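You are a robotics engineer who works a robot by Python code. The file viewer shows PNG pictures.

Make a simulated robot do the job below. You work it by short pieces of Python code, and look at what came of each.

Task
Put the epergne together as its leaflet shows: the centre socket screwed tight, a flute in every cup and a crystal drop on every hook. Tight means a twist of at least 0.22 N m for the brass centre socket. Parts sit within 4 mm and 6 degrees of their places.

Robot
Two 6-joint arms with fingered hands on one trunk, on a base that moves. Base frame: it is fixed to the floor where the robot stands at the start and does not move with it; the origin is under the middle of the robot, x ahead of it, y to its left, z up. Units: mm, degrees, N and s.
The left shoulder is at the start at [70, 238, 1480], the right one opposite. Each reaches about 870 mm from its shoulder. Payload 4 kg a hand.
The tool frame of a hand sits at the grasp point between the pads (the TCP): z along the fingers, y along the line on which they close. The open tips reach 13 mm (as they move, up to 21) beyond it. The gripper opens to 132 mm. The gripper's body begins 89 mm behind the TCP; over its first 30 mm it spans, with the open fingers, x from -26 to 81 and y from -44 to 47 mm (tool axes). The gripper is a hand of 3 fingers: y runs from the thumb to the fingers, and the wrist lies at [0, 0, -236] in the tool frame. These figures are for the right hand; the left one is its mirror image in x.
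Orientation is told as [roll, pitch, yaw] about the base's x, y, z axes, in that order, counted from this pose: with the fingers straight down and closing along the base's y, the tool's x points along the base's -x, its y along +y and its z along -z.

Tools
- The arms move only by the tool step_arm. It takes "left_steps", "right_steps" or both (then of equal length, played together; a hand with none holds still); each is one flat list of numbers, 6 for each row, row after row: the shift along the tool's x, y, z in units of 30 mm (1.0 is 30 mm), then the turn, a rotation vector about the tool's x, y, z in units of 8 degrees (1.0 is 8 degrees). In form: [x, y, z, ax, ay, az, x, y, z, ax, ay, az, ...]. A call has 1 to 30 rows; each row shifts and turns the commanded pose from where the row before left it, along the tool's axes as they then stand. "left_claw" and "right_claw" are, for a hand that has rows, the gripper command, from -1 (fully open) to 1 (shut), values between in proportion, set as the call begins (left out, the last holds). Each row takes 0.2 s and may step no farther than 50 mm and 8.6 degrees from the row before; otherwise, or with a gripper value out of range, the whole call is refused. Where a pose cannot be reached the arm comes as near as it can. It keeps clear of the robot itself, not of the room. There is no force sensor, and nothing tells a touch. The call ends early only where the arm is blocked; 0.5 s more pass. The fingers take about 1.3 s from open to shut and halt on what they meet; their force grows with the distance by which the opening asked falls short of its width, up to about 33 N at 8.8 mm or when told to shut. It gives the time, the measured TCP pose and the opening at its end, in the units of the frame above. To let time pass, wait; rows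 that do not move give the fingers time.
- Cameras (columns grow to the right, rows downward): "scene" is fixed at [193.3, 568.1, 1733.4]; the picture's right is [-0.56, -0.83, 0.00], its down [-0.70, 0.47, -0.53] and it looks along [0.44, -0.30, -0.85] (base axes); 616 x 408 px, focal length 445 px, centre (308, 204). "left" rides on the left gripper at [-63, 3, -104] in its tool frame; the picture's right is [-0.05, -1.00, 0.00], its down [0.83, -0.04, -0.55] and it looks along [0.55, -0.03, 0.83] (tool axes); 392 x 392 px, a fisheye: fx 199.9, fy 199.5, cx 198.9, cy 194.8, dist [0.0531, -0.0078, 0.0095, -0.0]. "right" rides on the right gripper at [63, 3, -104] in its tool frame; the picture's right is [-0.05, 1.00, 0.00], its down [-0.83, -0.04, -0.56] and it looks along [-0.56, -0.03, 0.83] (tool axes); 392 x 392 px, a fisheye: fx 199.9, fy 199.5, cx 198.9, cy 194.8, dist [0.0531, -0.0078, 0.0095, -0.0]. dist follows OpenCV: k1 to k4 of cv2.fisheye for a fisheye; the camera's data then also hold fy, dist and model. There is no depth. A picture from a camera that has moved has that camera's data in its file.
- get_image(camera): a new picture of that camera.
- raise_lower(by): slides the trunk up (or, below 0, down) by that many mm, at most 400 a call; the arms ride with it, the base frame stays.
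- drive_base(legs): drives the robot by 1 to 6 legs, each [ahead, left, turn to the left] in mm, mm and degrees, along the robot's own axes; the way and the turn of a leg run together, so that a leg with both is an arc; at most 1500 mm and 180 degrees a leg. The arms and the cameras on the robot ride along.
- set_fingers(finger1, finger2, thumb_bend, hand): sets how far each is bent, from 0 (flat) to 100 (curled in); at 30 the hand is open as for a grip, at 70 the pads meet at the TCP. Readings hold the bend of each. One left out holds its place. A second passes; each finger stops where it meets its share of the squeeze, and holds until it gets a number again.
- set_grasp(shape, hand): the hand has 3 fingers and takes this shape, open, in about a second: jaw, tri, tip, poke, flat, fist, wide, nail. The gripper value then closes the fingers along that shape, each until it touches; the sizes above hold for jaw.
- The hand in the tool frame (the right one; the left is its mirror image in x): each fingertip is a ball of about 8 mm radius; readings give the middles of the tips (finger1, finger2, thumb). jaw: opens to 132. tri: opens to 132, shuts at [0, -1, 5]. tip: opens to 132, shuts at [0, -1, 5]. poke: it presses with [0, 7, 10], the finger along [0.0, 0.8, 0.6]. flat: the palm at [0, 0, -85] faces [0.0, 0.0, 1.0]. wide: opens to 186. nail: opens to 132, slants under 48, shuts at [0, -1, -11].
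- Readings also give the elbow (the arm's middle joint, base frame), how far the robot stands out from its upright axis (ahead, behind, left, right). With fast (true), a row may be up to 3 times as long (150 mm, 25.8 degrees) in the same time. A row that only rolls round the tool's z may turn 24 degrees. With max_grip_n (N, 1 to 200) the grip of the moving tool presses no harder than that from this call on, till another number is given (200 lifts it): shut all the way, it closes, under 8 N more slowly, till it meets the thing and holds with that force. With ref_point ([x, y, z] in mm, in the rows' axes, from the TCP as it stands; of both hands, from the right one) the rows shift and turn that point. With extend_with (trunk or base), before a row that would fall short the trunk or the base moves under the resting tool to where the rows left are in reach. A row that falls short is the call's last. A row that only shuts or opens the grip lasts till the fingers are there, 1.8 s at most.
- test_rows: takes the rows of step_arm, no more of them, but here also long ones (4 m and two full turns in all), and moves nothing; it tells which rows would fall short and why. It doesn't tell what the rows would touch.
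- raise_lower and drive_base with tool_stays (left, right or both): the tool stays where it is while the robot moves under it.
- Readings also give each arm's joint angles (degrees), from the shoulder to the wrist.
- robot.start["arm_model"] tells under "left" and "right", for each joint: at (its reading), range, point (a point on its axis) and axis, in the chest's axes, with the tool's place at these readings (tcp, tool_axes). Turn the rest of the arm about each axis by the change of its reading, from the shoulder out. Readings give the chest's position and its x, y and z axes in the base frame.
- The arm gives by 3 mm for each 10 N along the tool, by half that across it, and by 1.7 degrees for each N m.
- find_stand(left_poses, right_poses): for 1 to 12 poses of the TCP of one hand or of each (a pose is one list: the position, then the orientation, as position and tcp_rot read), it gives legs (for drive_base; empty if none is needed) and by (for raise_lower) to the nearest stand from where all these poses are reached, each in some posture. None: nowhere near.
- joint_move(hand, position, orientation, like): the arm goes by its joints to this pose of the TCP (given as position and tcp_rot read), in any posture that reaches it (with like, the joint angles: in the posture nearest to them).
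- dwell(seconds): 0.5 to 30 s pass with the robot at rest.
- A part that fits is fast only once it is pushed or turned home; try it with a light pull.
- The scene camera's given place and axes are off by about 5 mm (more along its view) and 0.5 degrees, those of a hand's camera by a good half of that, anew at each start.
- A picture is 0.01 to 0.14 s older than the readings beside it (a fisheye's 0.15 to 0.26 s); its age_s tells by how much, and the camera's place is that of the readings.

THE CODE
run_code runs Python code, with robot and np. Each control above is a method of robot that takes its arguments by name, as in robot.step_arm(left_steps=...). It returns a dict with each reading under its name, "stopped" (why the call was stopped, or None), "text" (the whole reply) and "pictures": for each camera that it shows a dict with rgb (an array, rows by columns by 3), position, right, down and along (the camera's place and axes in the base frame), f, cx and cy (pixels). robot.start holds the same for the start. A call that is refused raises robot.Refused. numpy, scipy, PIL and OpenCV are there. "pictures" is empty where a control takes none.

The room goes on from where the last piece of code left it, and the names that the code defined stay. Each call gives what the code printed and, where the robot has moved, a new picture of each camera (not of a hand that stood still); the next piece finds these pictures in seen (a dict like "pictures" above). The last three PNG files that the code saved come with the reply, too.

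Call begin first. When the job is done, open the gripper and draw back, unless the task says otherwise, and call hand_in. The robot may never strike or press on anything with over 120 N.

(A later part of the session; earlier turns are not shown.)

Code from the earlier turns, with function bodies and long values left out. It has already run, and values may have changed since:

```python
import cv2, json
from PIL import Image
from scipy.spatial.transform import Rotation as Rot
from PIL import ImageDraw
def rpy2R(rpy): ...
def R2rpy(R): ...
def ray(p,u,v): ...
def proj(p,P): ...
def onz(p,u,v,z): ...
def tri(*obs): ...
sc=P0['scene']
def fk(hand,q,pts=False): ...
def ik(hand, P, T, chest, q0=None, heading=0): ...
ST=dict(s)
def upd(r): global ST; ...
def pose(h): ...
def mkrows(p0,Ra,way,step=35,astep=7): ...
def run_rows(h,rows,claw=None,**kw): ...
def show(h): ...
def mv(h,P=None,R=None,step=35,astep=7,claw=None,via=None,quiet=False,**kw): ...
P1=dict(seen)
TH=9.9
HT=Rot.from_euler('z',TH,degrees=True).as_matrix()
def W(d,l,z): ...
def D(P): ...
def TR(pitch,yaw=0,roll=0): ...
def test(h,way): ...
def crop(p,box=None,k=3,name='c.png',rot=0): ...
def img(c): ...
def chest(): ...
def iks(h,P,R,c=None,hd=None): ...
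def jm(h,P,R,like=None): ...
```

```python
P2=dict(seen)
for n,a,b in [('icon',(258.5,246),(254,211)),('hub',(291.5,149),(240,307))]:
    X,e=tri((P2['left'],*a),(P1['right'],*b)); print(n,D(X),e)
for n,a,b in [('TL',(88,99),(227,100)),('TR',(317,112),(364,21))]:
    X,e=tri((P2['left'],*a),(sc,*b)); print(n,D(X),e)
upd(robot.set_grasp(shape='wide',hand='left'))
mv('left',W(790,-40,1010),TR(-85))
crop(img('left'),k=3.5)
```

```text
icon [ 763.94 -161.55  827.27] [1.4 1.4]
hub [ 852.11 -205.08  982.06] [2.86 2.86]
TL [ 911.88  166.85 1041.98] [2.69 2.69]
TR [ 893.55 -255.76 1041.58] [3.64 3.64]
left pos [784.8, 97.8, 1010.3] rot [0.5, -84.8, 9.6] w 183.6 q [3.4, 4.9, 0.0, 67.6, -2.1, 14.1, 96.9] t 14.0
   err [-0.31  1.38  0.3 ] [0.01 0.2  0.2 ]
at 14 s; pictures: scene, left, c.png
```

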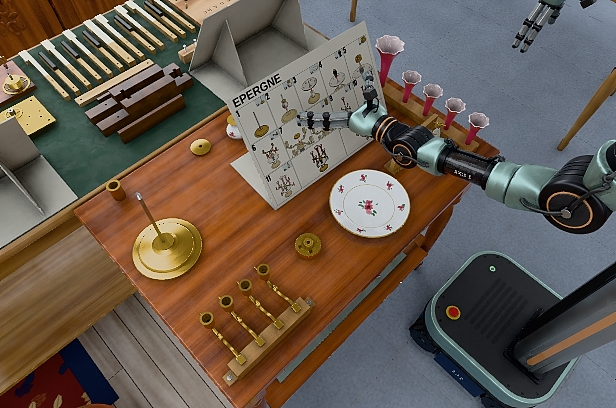

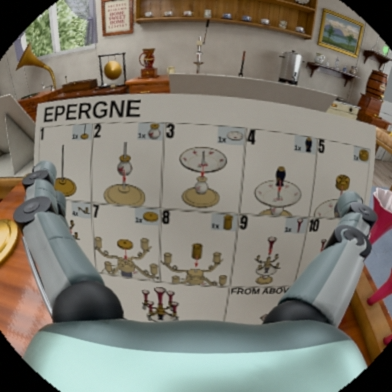

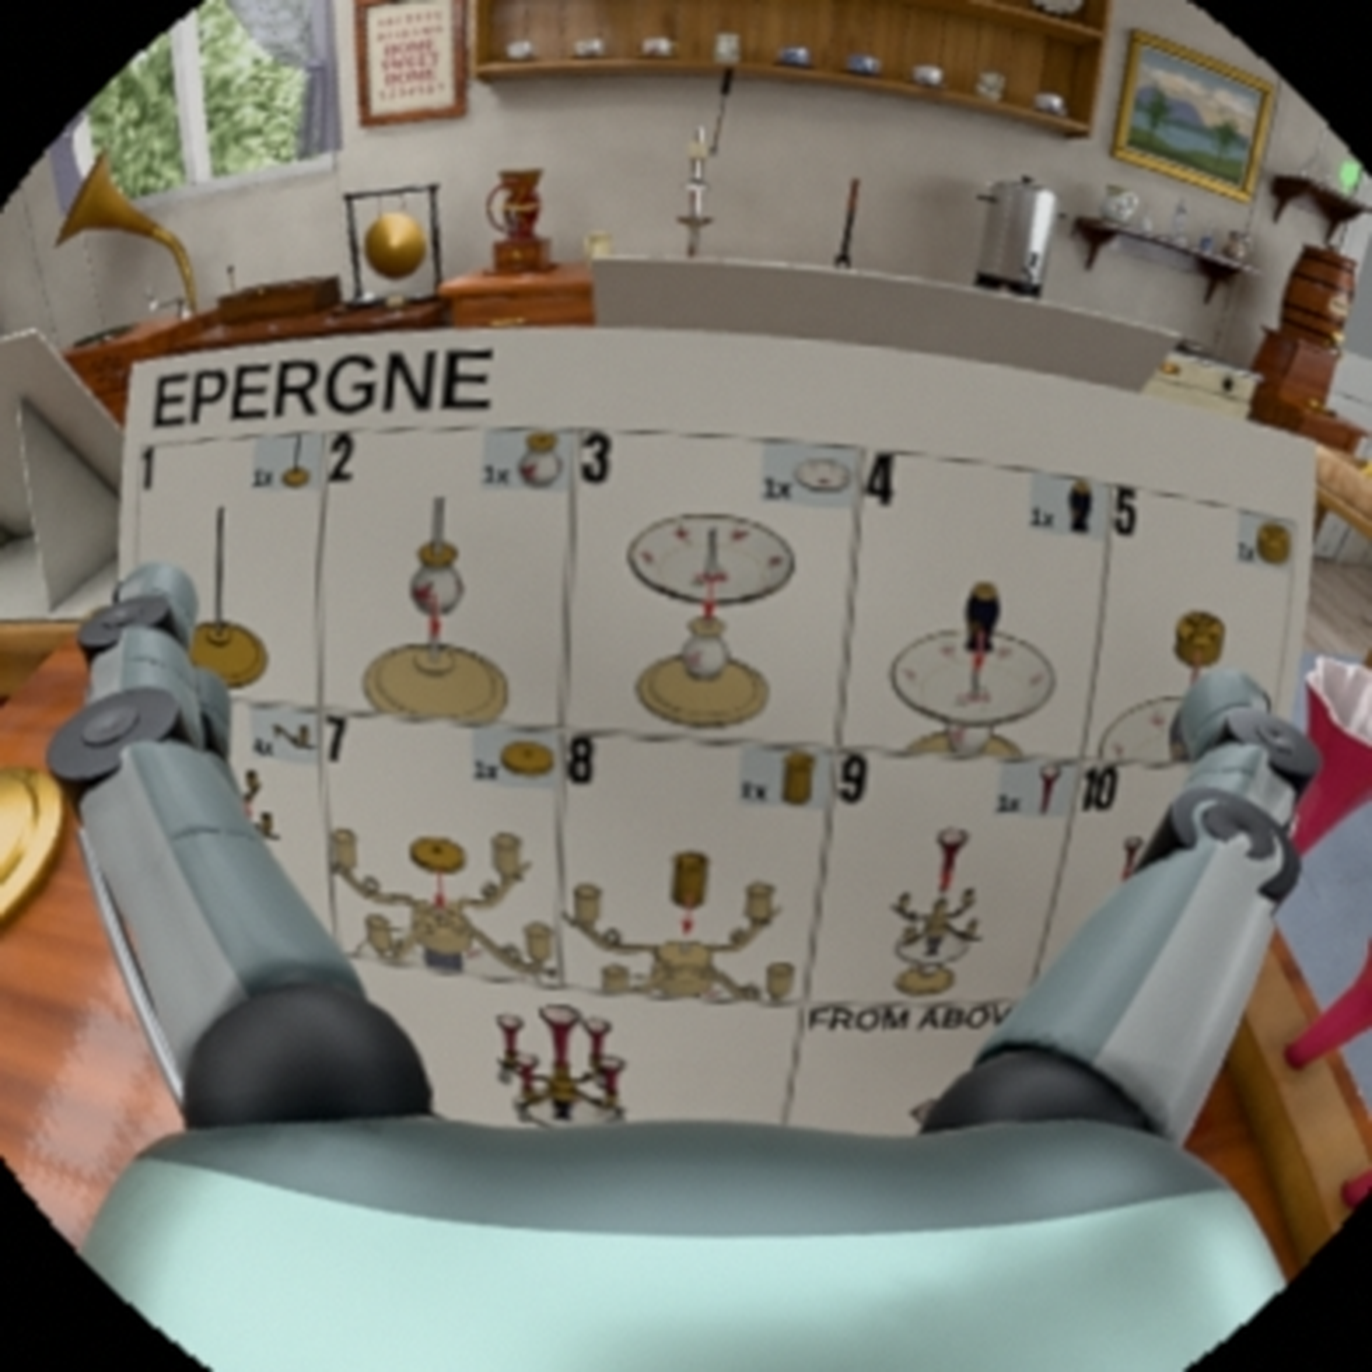

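```python
def plane_d(z): return 852+0.57*(z-982)
mv('left',W(740,60,1000),TR(-85))
upd(robot.raise_lower(by=-60)); show('left')
mv('left',W(775,90,935),TR(-85))
a=img('left');crop(a,(60,60,340,340),5,'a.png')
mv('left',W(735,60,875),TR(-85))
b=img('left');crop(b,(60,60,340,340),5,'b.png')
```

```text
left pos [718.9, 186.1, 1000.4] rot [-0.8, -85.3, 10.7] w 183.6 q [-3.4, 17.4, 0.0, 68.7, -1.1, 20.1, 108.4] t 15.8
   err [ 0.23 -0.23  0.4 ] [-0.01 -0.31  0.  ]
left pos [718.2, 186.5, 940.5] rot [-0.4, -85.4, 10.3] w 183.6 q [-3.4, 17.5, 0.0, 68.9, -1.1, 20.0, 108.5] t 17.1
left pos [748.9, 221.5, 935.1] rot [-1.3, -85.5, 11.2] w 183.6 q [5.4, 18.9, 0.0, 56.2, -7.9, 24.6, 115.8] t 18.0
   err [ 0.91 -0.4   0.1 ] [-0.01 -0.51  0.  ]
left pos [712.3, 185.7, 876.4] rot [-1.5, -84.7, 11.5] w 183.6 q [4.6, 14.4, 0.0, 46.4, -4.3, 34.2, 108.0] t 19.1
   err [-1.44  0.23  1.4 ] [-0.19  0.27  0.11]
at 19 s; pictures: scene, right, left, a.png, b.png
```

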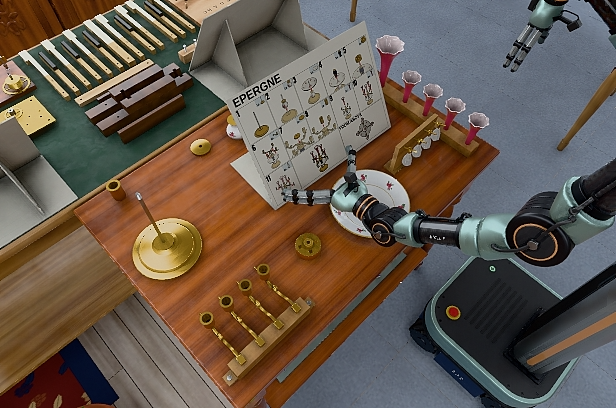

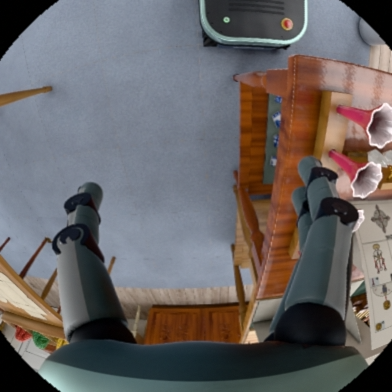

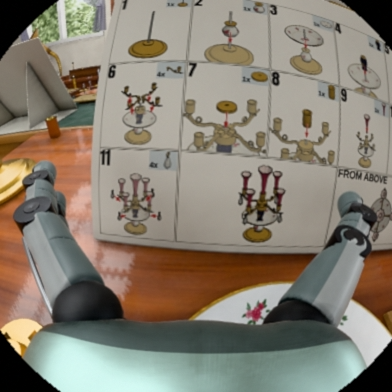

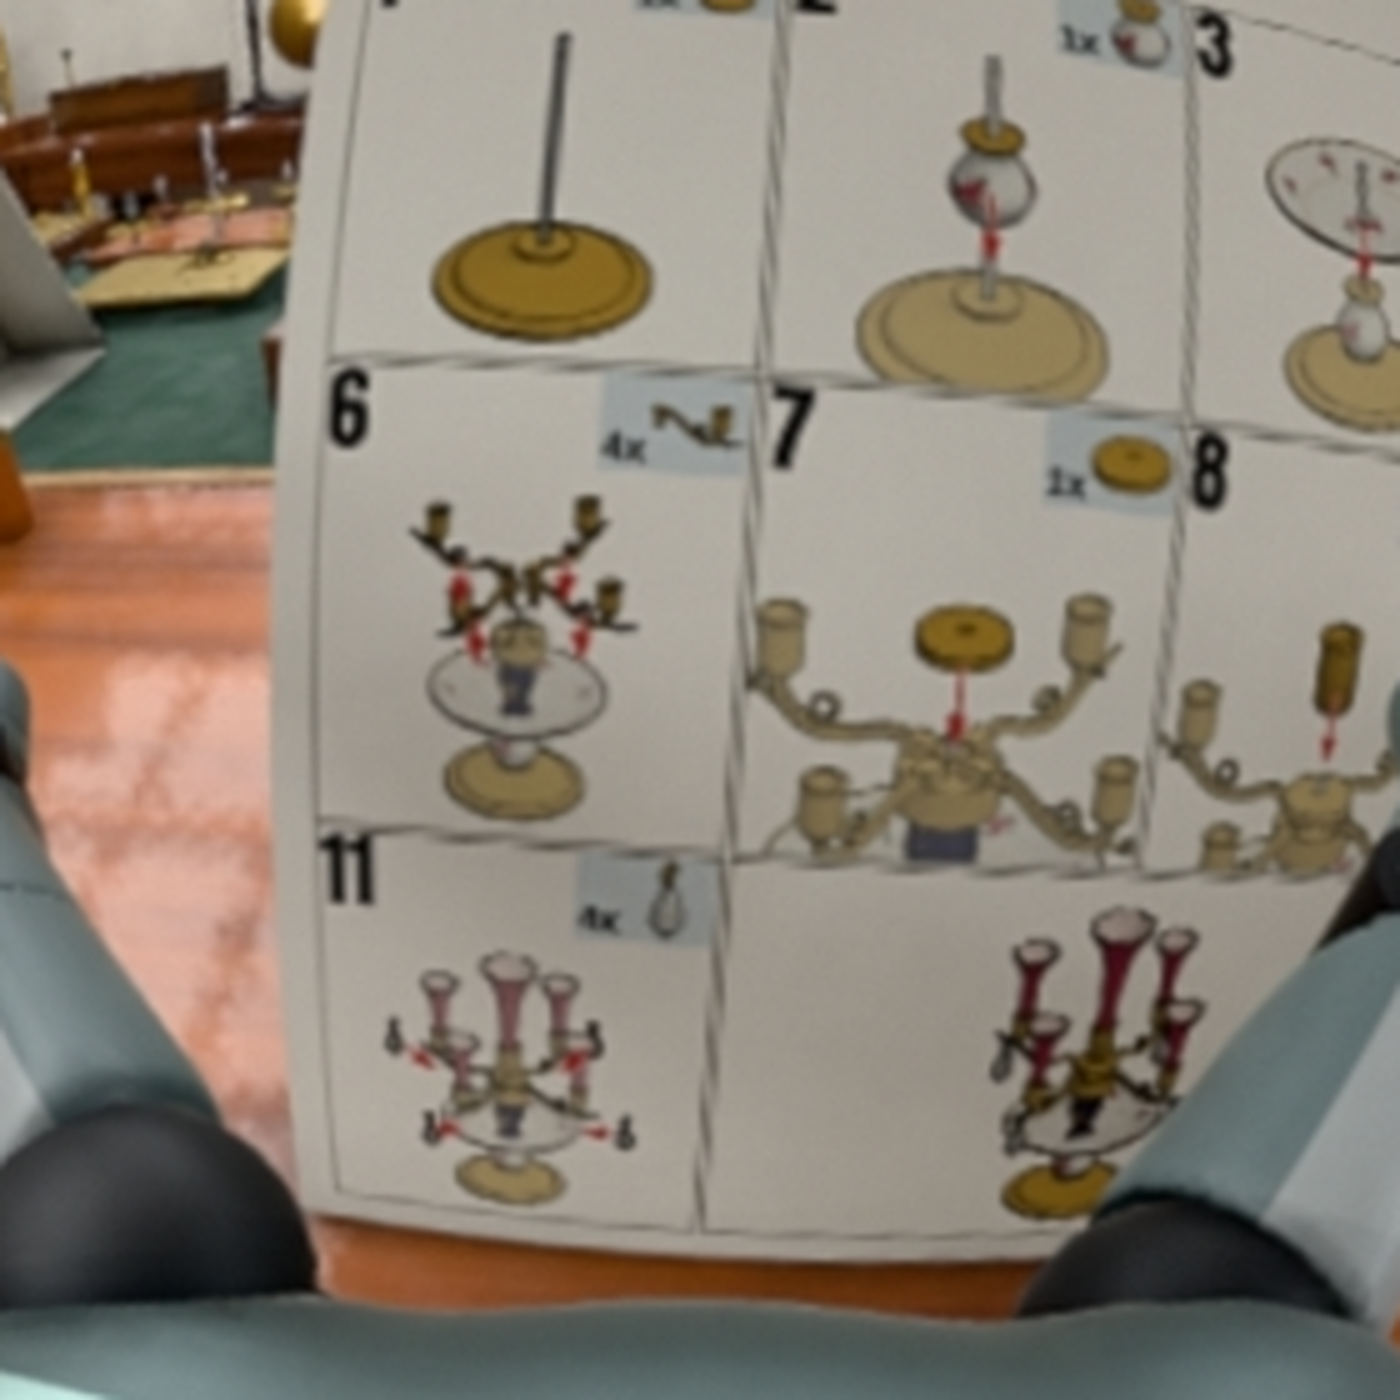

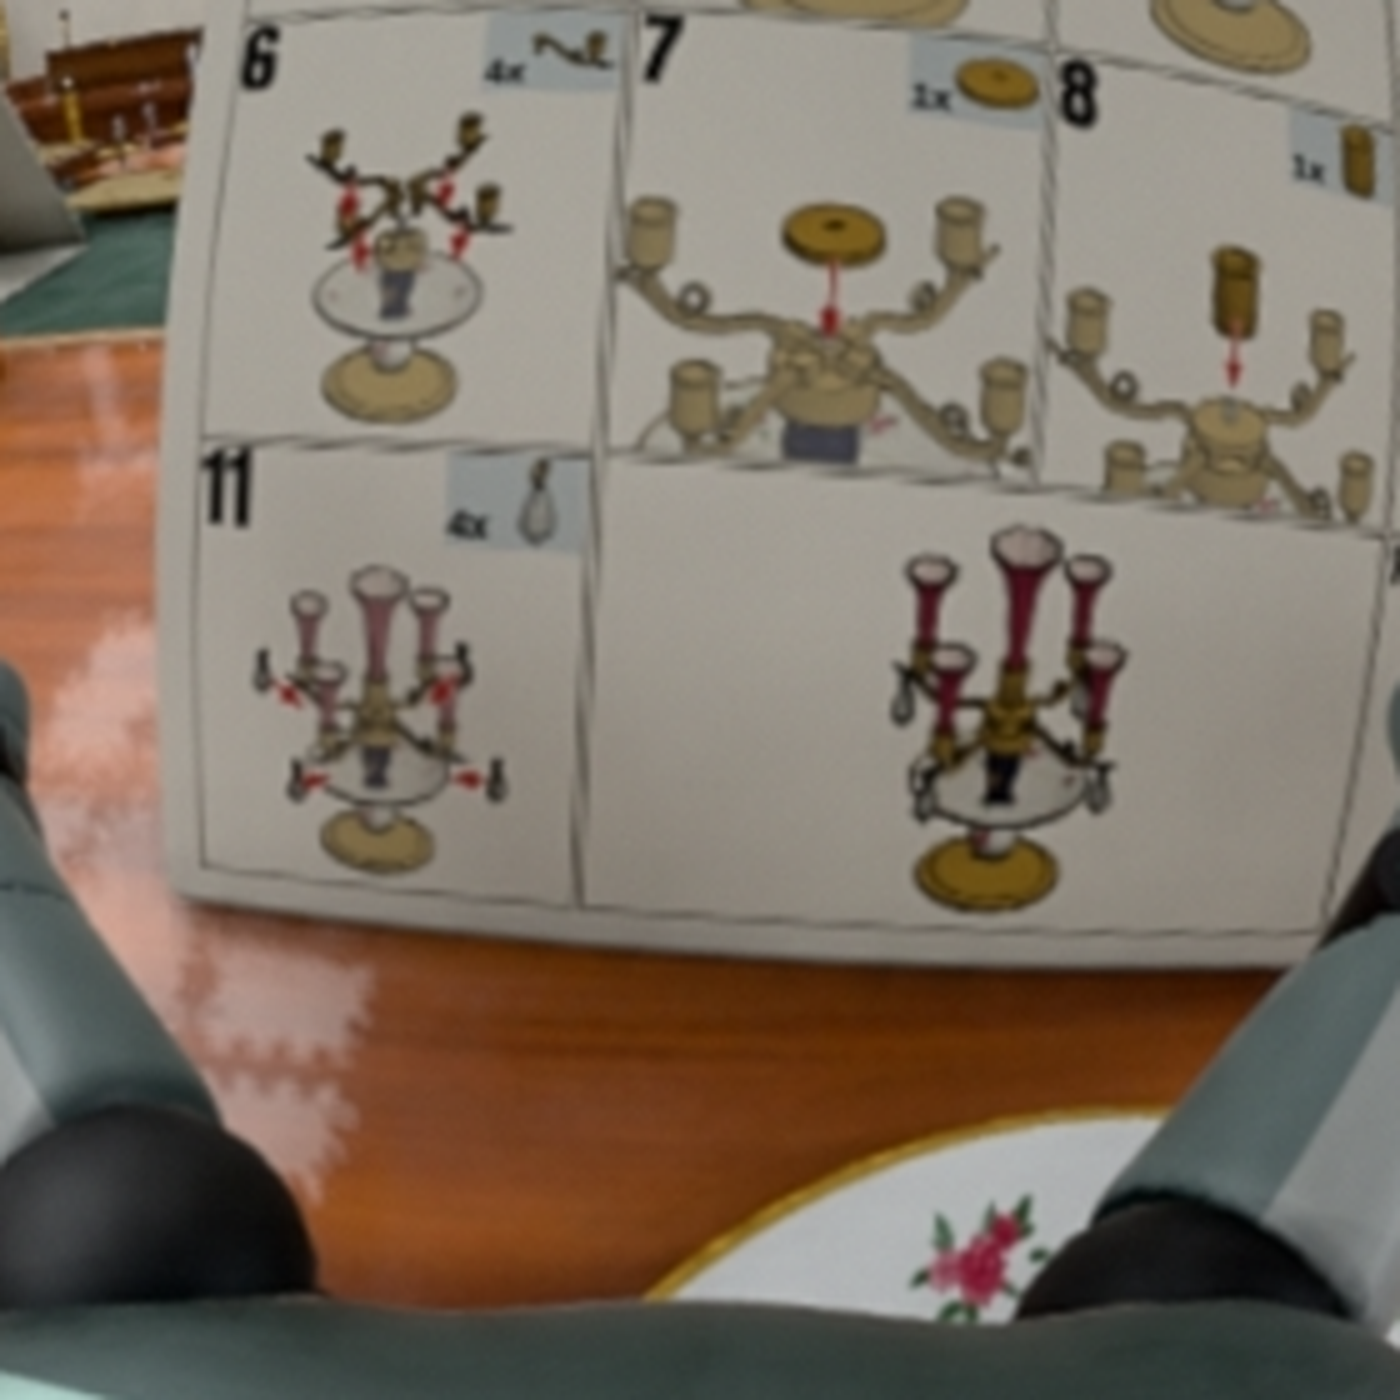

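```python
mv('left',W(760,-30,1010),TR(-85))
upd(robot.set_grasp(shape='jaw',hand='left'))
upd(robot.drive_base(legs=[[0,-140,0]])); print(D(pose('left')[0]))
mv('left',W(800,-170,1010),TR(-85))
a=img('left');crop(a,(90,70,330,310),6,'a.png')
mv('left',W(760,-170,975),TR(-75))
b=img('left');crop(b,(90,70,330,310),6,'b.png')
```

```text
left pos [754.1, 98.6, 1009.3] rot [3.5, -84.7, 6.2] w 183.6 q [-6.0, 7.9, 0.0, 88.7, -6.8, 2.2, 104.3] t 20.7
   err [ 0.26 -2.51 -0.7 ] [ 0.27  0.34 -0.21]
[ 759.13 -172.59 1009.4 ]
left pos [814.9, -27.3, 1010.1] rot [-1.2, -85.1, 11.1] w 131.9 q [1.2, 7.3, 0.0, 80.9, -14.1, 3.2, 111.4] t 24.4
   err [-2.42  2.63  0.1 ] [-0.08 -0.12  0.  ]
left pos [809.0, -29.5, 1001.5] rot [0.5, -83.2, 10.1] w 131.9 q [0.0, 7.1, 0.0, 82.3, -22.0, 1.1, 119.0] t 25.3
   err [31.09  7.3  26.5 ] [ 1.52 -8.06  0.69]
at 25 s; pictures: scene, right, left, a.png, b.png
```

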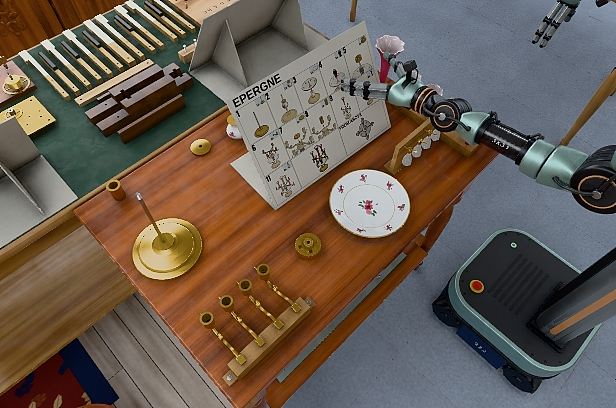

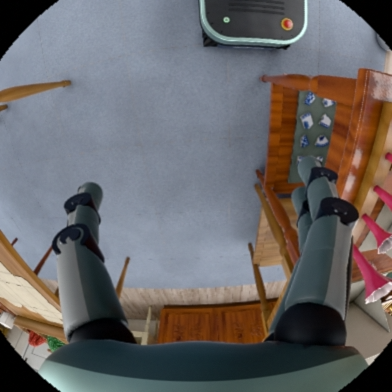

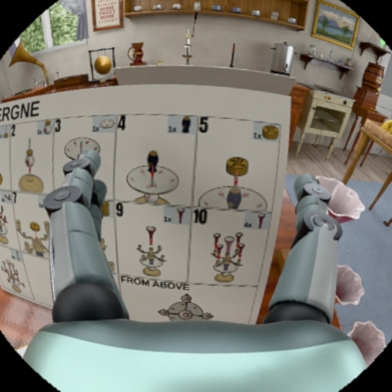

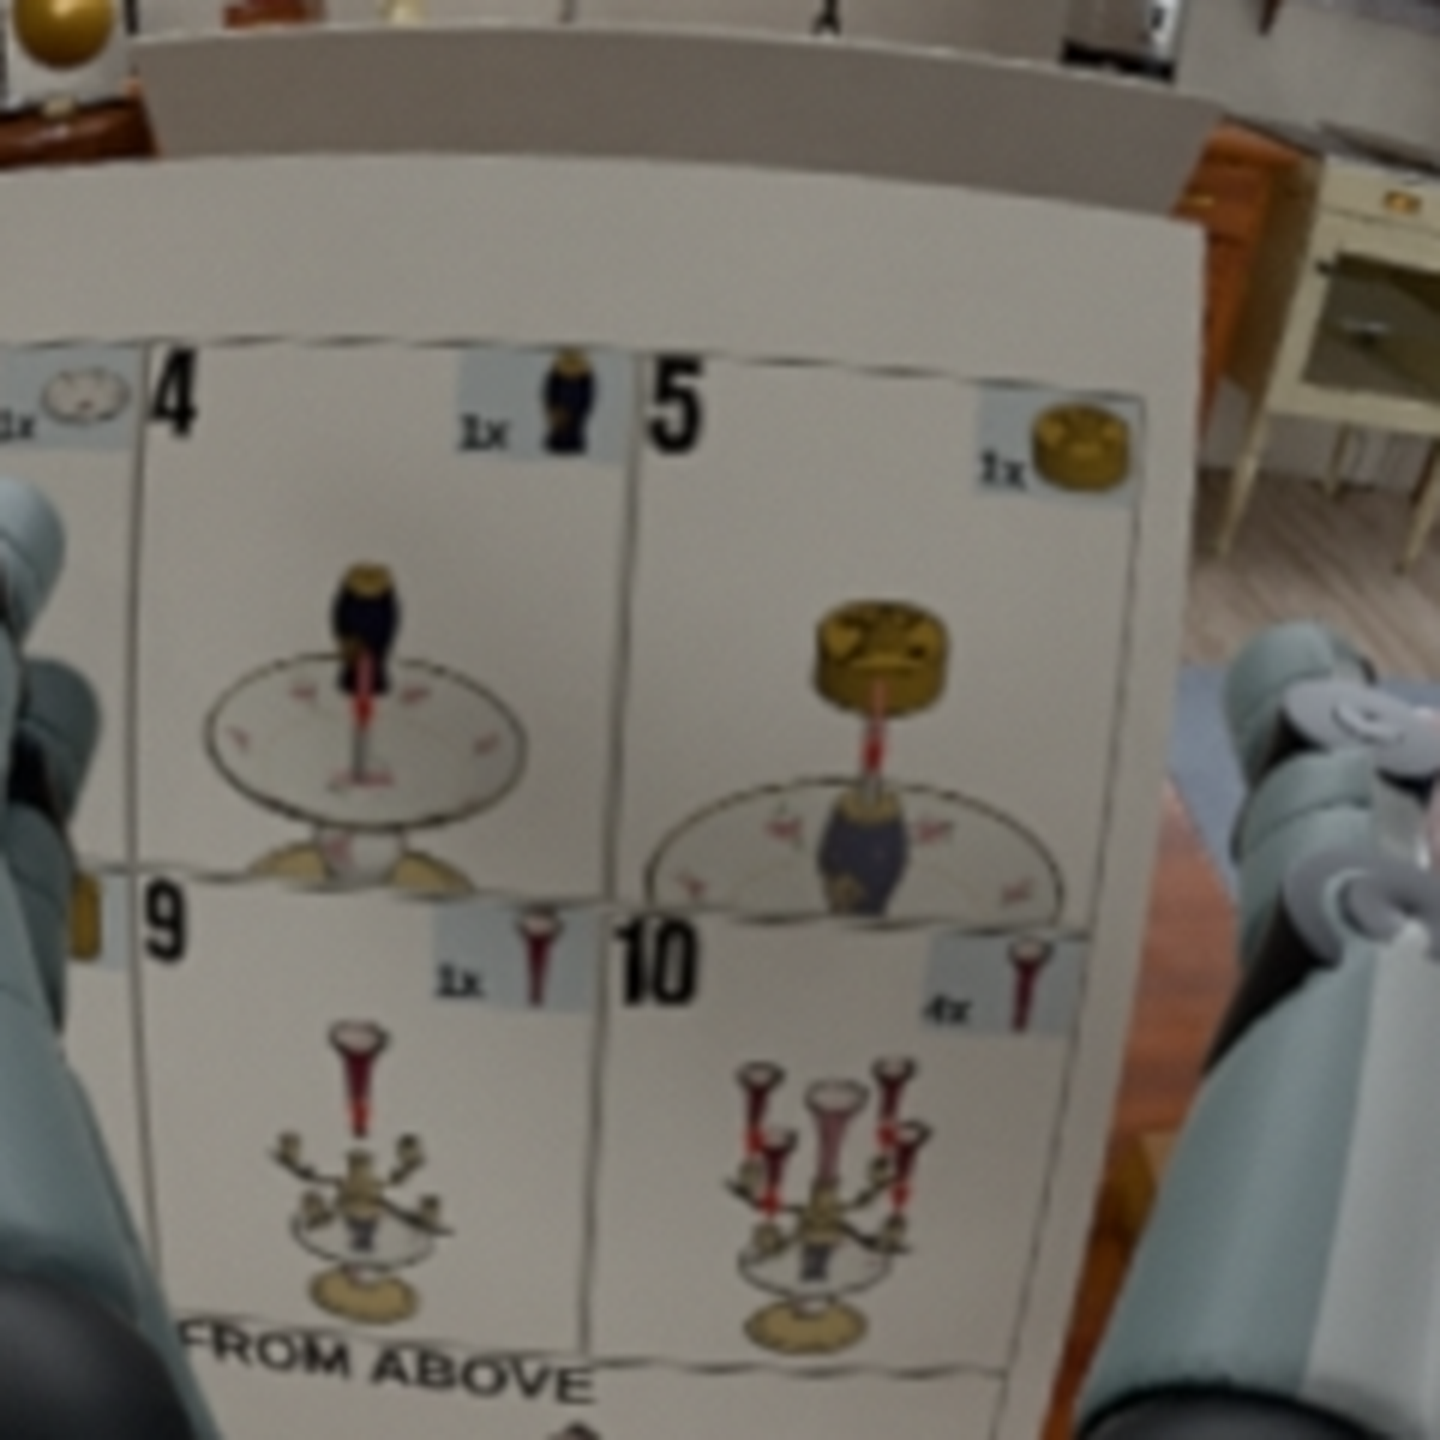

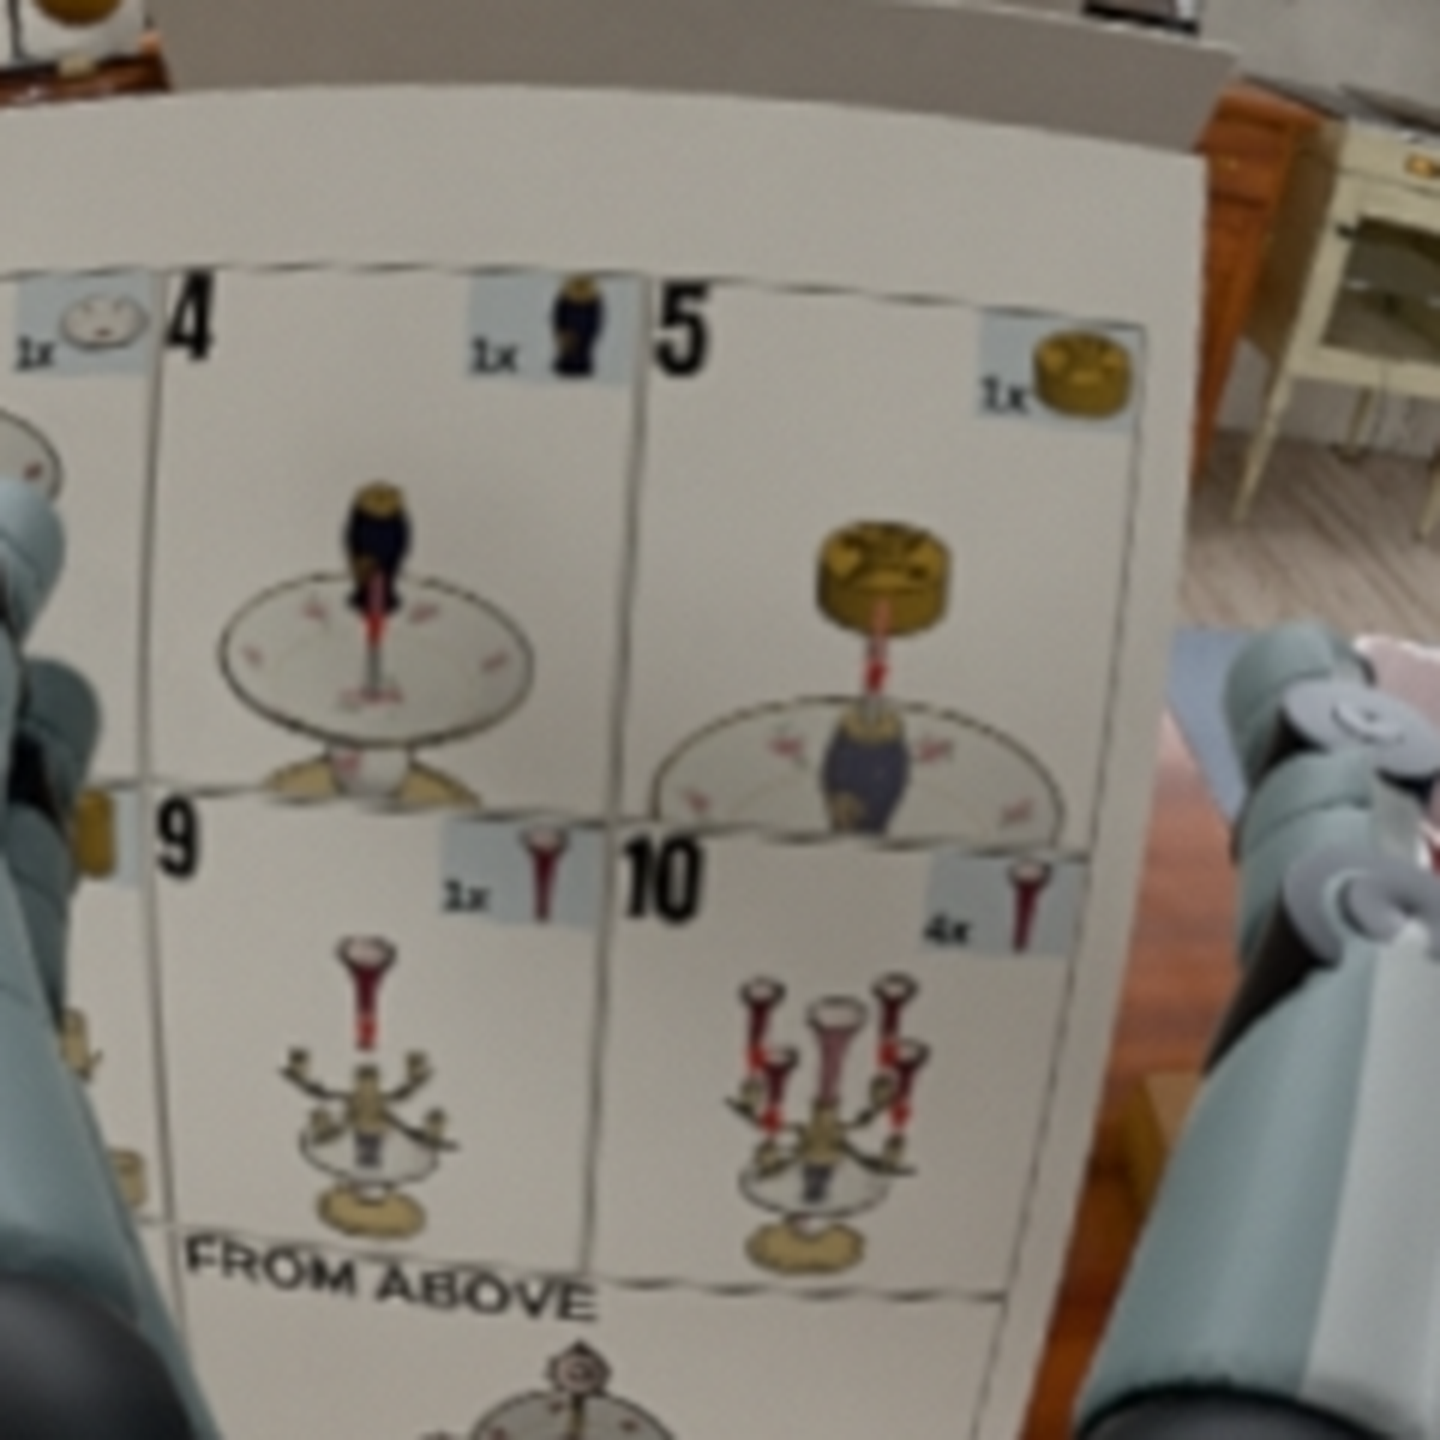

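```python
def upd(r):
    for k,v in r.items():
        if k not in('pictures',): ST[k]=v
    r['short']=False
    if r.get('stopped'): print('STOPPED:',r['stopped']); r['short']=True
    for ln in r['text'].split('\n'):
        if any(w in ln for w in('out of reach','blocked','short','bump','touch','struck')): print('!!',ln); r['short']=True
    return r
def run_rows(h,rows,claw=None,**kw):
    r=None
    for i in range(0,len(rows),30):
        a={h+'_steps':[float(x) for x in np.array(rows[i:i+30]).ravel()]}
        if claw is not None: a[h+'_claw']=claw
        r=upd(robot.step_arm(**a,**kw))
        if r['short']: raise RuntimeError('move ended short')
    return r
def sim(h,way,p0=None,R0_=None,q0=None,c=None,hd=None,verbose=True):
    if p0 is None: p0,R0_=pose(h)
    q=np.array(ST[h+'_joint angles'] if q0 is None else q0,float)
    c0,h0=chest(); c=c0 if c is None else np.array(c); hd=h0 if hd is None else hd
    rows=mkrows(p0,R0_,way,30,6); p=np.array(p0,float);R=R0_.copy(); Q=[];E=[]
    for w in rows:
        p=p+R@(w[:3]*30); R=R@Rot.from_rotvec(np.radians(w[3:]*8)).as_matrix()
        q,e=ik(h,p,R,c,q,hd); Q.append(q);E.append(e)
    Q=np.array(Q)
    if verbose:
        print('sim: max err %.1f'%max(E),'min|q5| %.0f'%np.abs(Q[:,5]).min(),'max dq %.0f'%(np.abs(np.diff(Q,axis=0)).max() if len(Q)>1 else 0),'\n  min',Q.min(0),'\n  max',Q.max(0),'\n  end',Q[-1])
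    return Q,np.array(E)
upd(robot.raise_lower(by=60))
sim('left',[(W(800,-170,1150),TR(-70)),(W(980,-150,1280),TR(-70))]);
```

```text
sim: max err 0.0 min|q5| 12 max dq 13 
  min [  0.04   8.12   0.    68.57   6.29 -43.79  85.29] 
  max [ 43.45  10.16   0.   103.35  11.47 -12.37  93.71] 
  end [ 43.45   8.5    0.    68.57  11.47 -42.44  85.29]
at 27 s; pictures: scene, right, left
```

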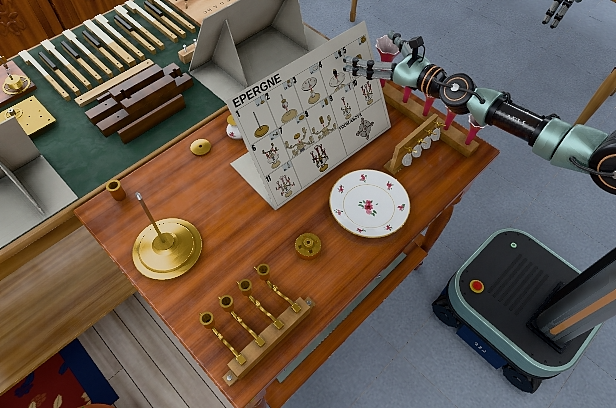

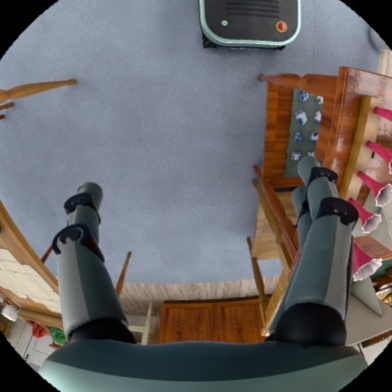

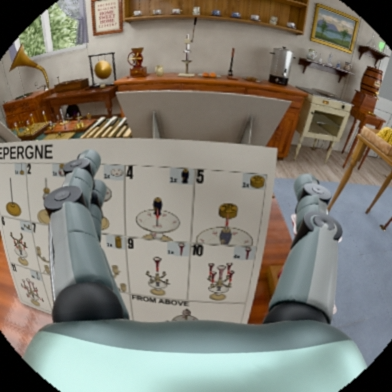

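```python
mv('left',W(800,-170,1170),TR(-75),step=20,astep=3)
mv('left',W(980,-120,1250),TR(-50))
A1=img('left');crop(A1,None,3.5,'a.png')
```

```text
!! left hand out of reach, approached as far as the arm can: row 1 (row 1: the arm can't take that pose from this posture; short by 17.0 mm and 1.0 degrees)
Traceback (most recent call last):
  File "code15", line 2, in <module>
    mv('left',W(800,-170,1170),TR(-75),step=20,astep=3)
    ~~^^^^^^^^^^^^^^^^^^^^^^^^^^^^^^^^^^^^^^^^^^^^^^^^^
  File "code5", line 38, in mv
    r=run_rows(h,rows,claw,**kw)
  File "code14", line 16, in run_rows
    if r['short']: raise RuntimeError('move ended short')
                   ^^^^^^^^^^^^^^^^^^^^^^^^^^^^^^^^^^^^^^
RuntimeError: move ended short
at 27 s; pictures: scene
```

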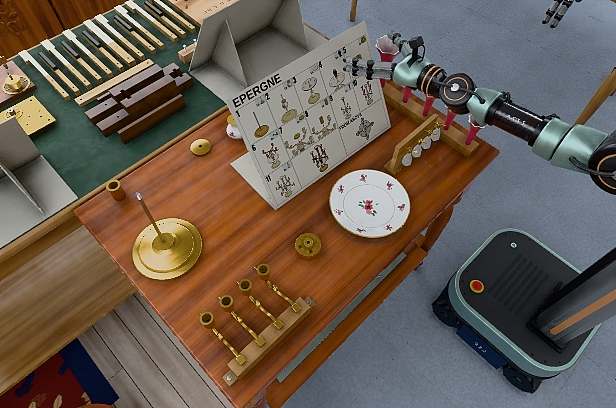

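```python
def fkw(h,q,c=None,hd=None):
    c0,h0=chest(); c=c0 if c is None else np.array(c); hd=h0 if hd is None else hd
    H=Rot.from_euler('z',hd,degrees=True).as_matrix()
    P,T,o=fk(h,q,True); return H@P+c,H@T,[H@x+c for x in o]
def jpath(h,q1,n=8):
    q0=np.array(ST[h+'_joint angles'])
    for t in np.linspace(0,1,n+1):
        P,T,o=fkw(h,q0+(np.array(q1)-q0)*t); print('tcp',D(P).round(0),'wrist',D(o[5]).round(0),'elbow',D(o[3]).round(0))
qs=iks('left',W(800,-170,1250),TR(-60)); print(qs)
jpath('left',qs[0])
```

```text
[array([ 17.  ,  12.7 ,   0.  , 113.57,   9.96, -70.23,  95.3 ])]
tcp [ 788. -168. 1065.] wrist [ 554. -170. 1092.] elbow [ 244. -179. 1160.]
tcp [ 804. -142. 1097.] wrist [ 571. -168. 1126.] elbow [ 256. -175. 1161.]
tcp [ 815. -124. 1126.] wrist [ 585. -167. 1161.] elbow [ 268. -171. 1164.]
tcp [ 821. -113. 1151.] wrist [ 595. -166. 1197.] elbow [ 280. -168. 1166.]
tcp [ 824. -111. 1172.] wrist [ 602. -166. 1232.] elbow [ 291. -164. 1170.]
tcp [ 824. -116. 1193.] wrist [ 605. -166. 1268.] elbow [ 303. -160. 1174.]
tcp [ 820. -129. 1212.] wrist [ 605. -167. 1302.] elbow [ 314. -156. 1178.]
tcp [ 813. -147. 1231.] wrist [ 602. -168. 1336.] elbow [ 325. -152. 1182.]
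tcp [ 800. -170. 1250.] wrist [ 595. -170. 1368.] elbow [ 336. -149. 1188.]
at 27 s; pictures: none, as the robot has not moved
```

```python
jm('left',W(800,-170,1250),TR(-60),qs[0])
mv('left',W(980,-120,1250),TR(-55))
A1=img('left');crop(A1,None,3.5,'a.png')
```

```text
left pos [817.3, -29.9, 1249.5] rot [0.2, -60.0, 10.0] w 131.9 q [16.7, 12.6, 0.0, 114.5, 9.4, -70.6, 95.6] t 29.3
left pos [987.2, 49.2, 1250.5] rot [-0.5, -55.0, 10.0] w 131.9 q [51.2, 11.1, 0.0, 59.2, 13.8, -56.0, 83.0] t 31.0
   err [ 1.16 -1.08  0.5 ] [-0.28 -0.05 -0.31]
at 31 s; pictures: scene, left, a.png
```

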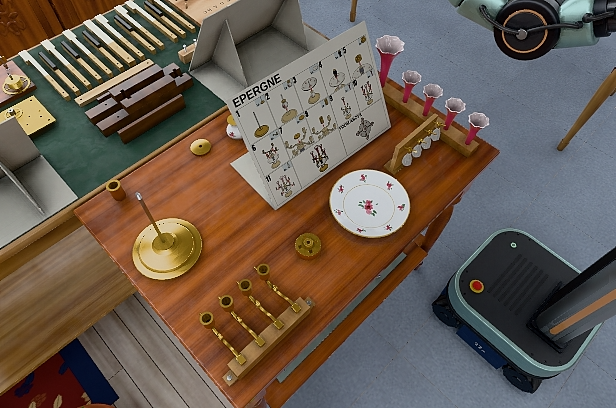

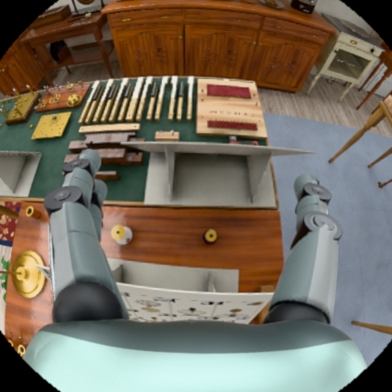

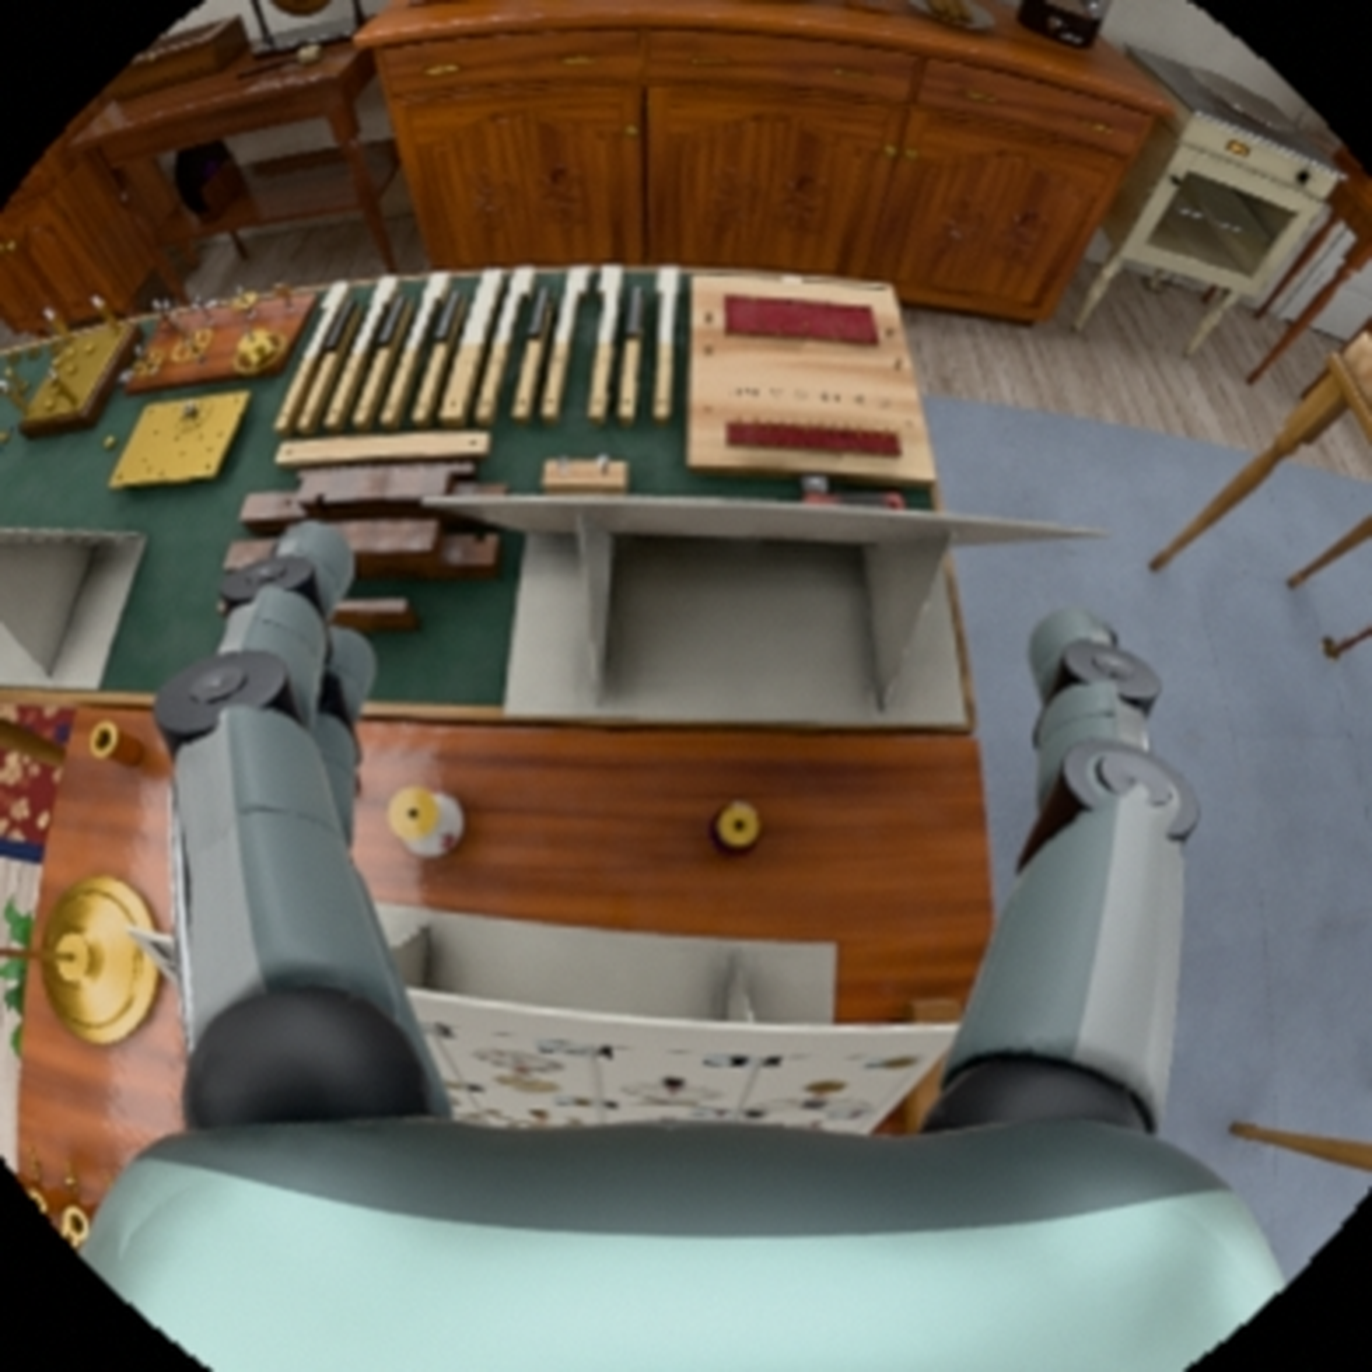

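```python
def ortho(p,z,d0,d1,l0,l1,res=1.0,name=None,grid=100):
    ds=np.arange(d1,d0,-res); ls=np.arange(l1,l0,-res)
    Lg,Dg=np.meshgrid(ls,ds); Pw=np.stack([Dg,Lg,np.full_like(Dg,z,dtype=float)],-1)@HT.T
    uv=proj(p,Pw).astype(np.float32)
    im=cv2.remap(p['rgb'],uv[...,0]-0.0,uv[...,1]-0.0,cv2.INTER_CUBIC)
    I=Image.fromarray(im); dr=ImageDraw.Draw(I,'RGBA')
    if grid:
        for d in np.arange(np.ceil(d0/grid)*grid,d1,grid):
            y=(d1-d)/res; dr.line([(0,y),(I.width,y)],fill=(0,255,255,90)); dr.text((2,y),'d%g'%d,fill=(255,255,0,255))
        for l in np.arange(np.ceil(l0/grid)*grid,l1,grid):
            x=(l1-l)/res; dr.line([(x,0),(x,I.height)],fill=(0,255,255,90)); dr.text((x,2),'l%g'%l,fill=(255,255,0,255))
    if name:I.save(name)
    return I
ortho(A1,0,-600,2400,-2400,600,2.5,'a.png',200)
upd(robot.drive_base(legs=[[0,430,0]])); print(D(pose('left')[0]),D([*ST['robot x, y, heading'][:2],0]))
A2=img('left')
mv('left',W(900,480,1200),TR(-40))
A3=img('left')
ortho(A3,0,-600,2000,-600,2400,2.5,'b.png',200)
ortho(A3,765,400,1200,-200,700,0.8,'c.png',50)
```

```text
[ 980.68  308.69 1251.3 ] [144.04 -29.71   0.  ]
left pos [802.1, 628.3, 1198.4] rot [-0.3, -40.3, 10.2] w 131.9 q [51.6, 29.6, 0.0, 50.3, 32.1, -66.8, 69.8] t 35.5
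   err [-1.97  0.71 -1.6 ] [-0.17 -0.34  0.11]
at 36 s; pictures: scene, right, left, a.png, b.png, c.png
```

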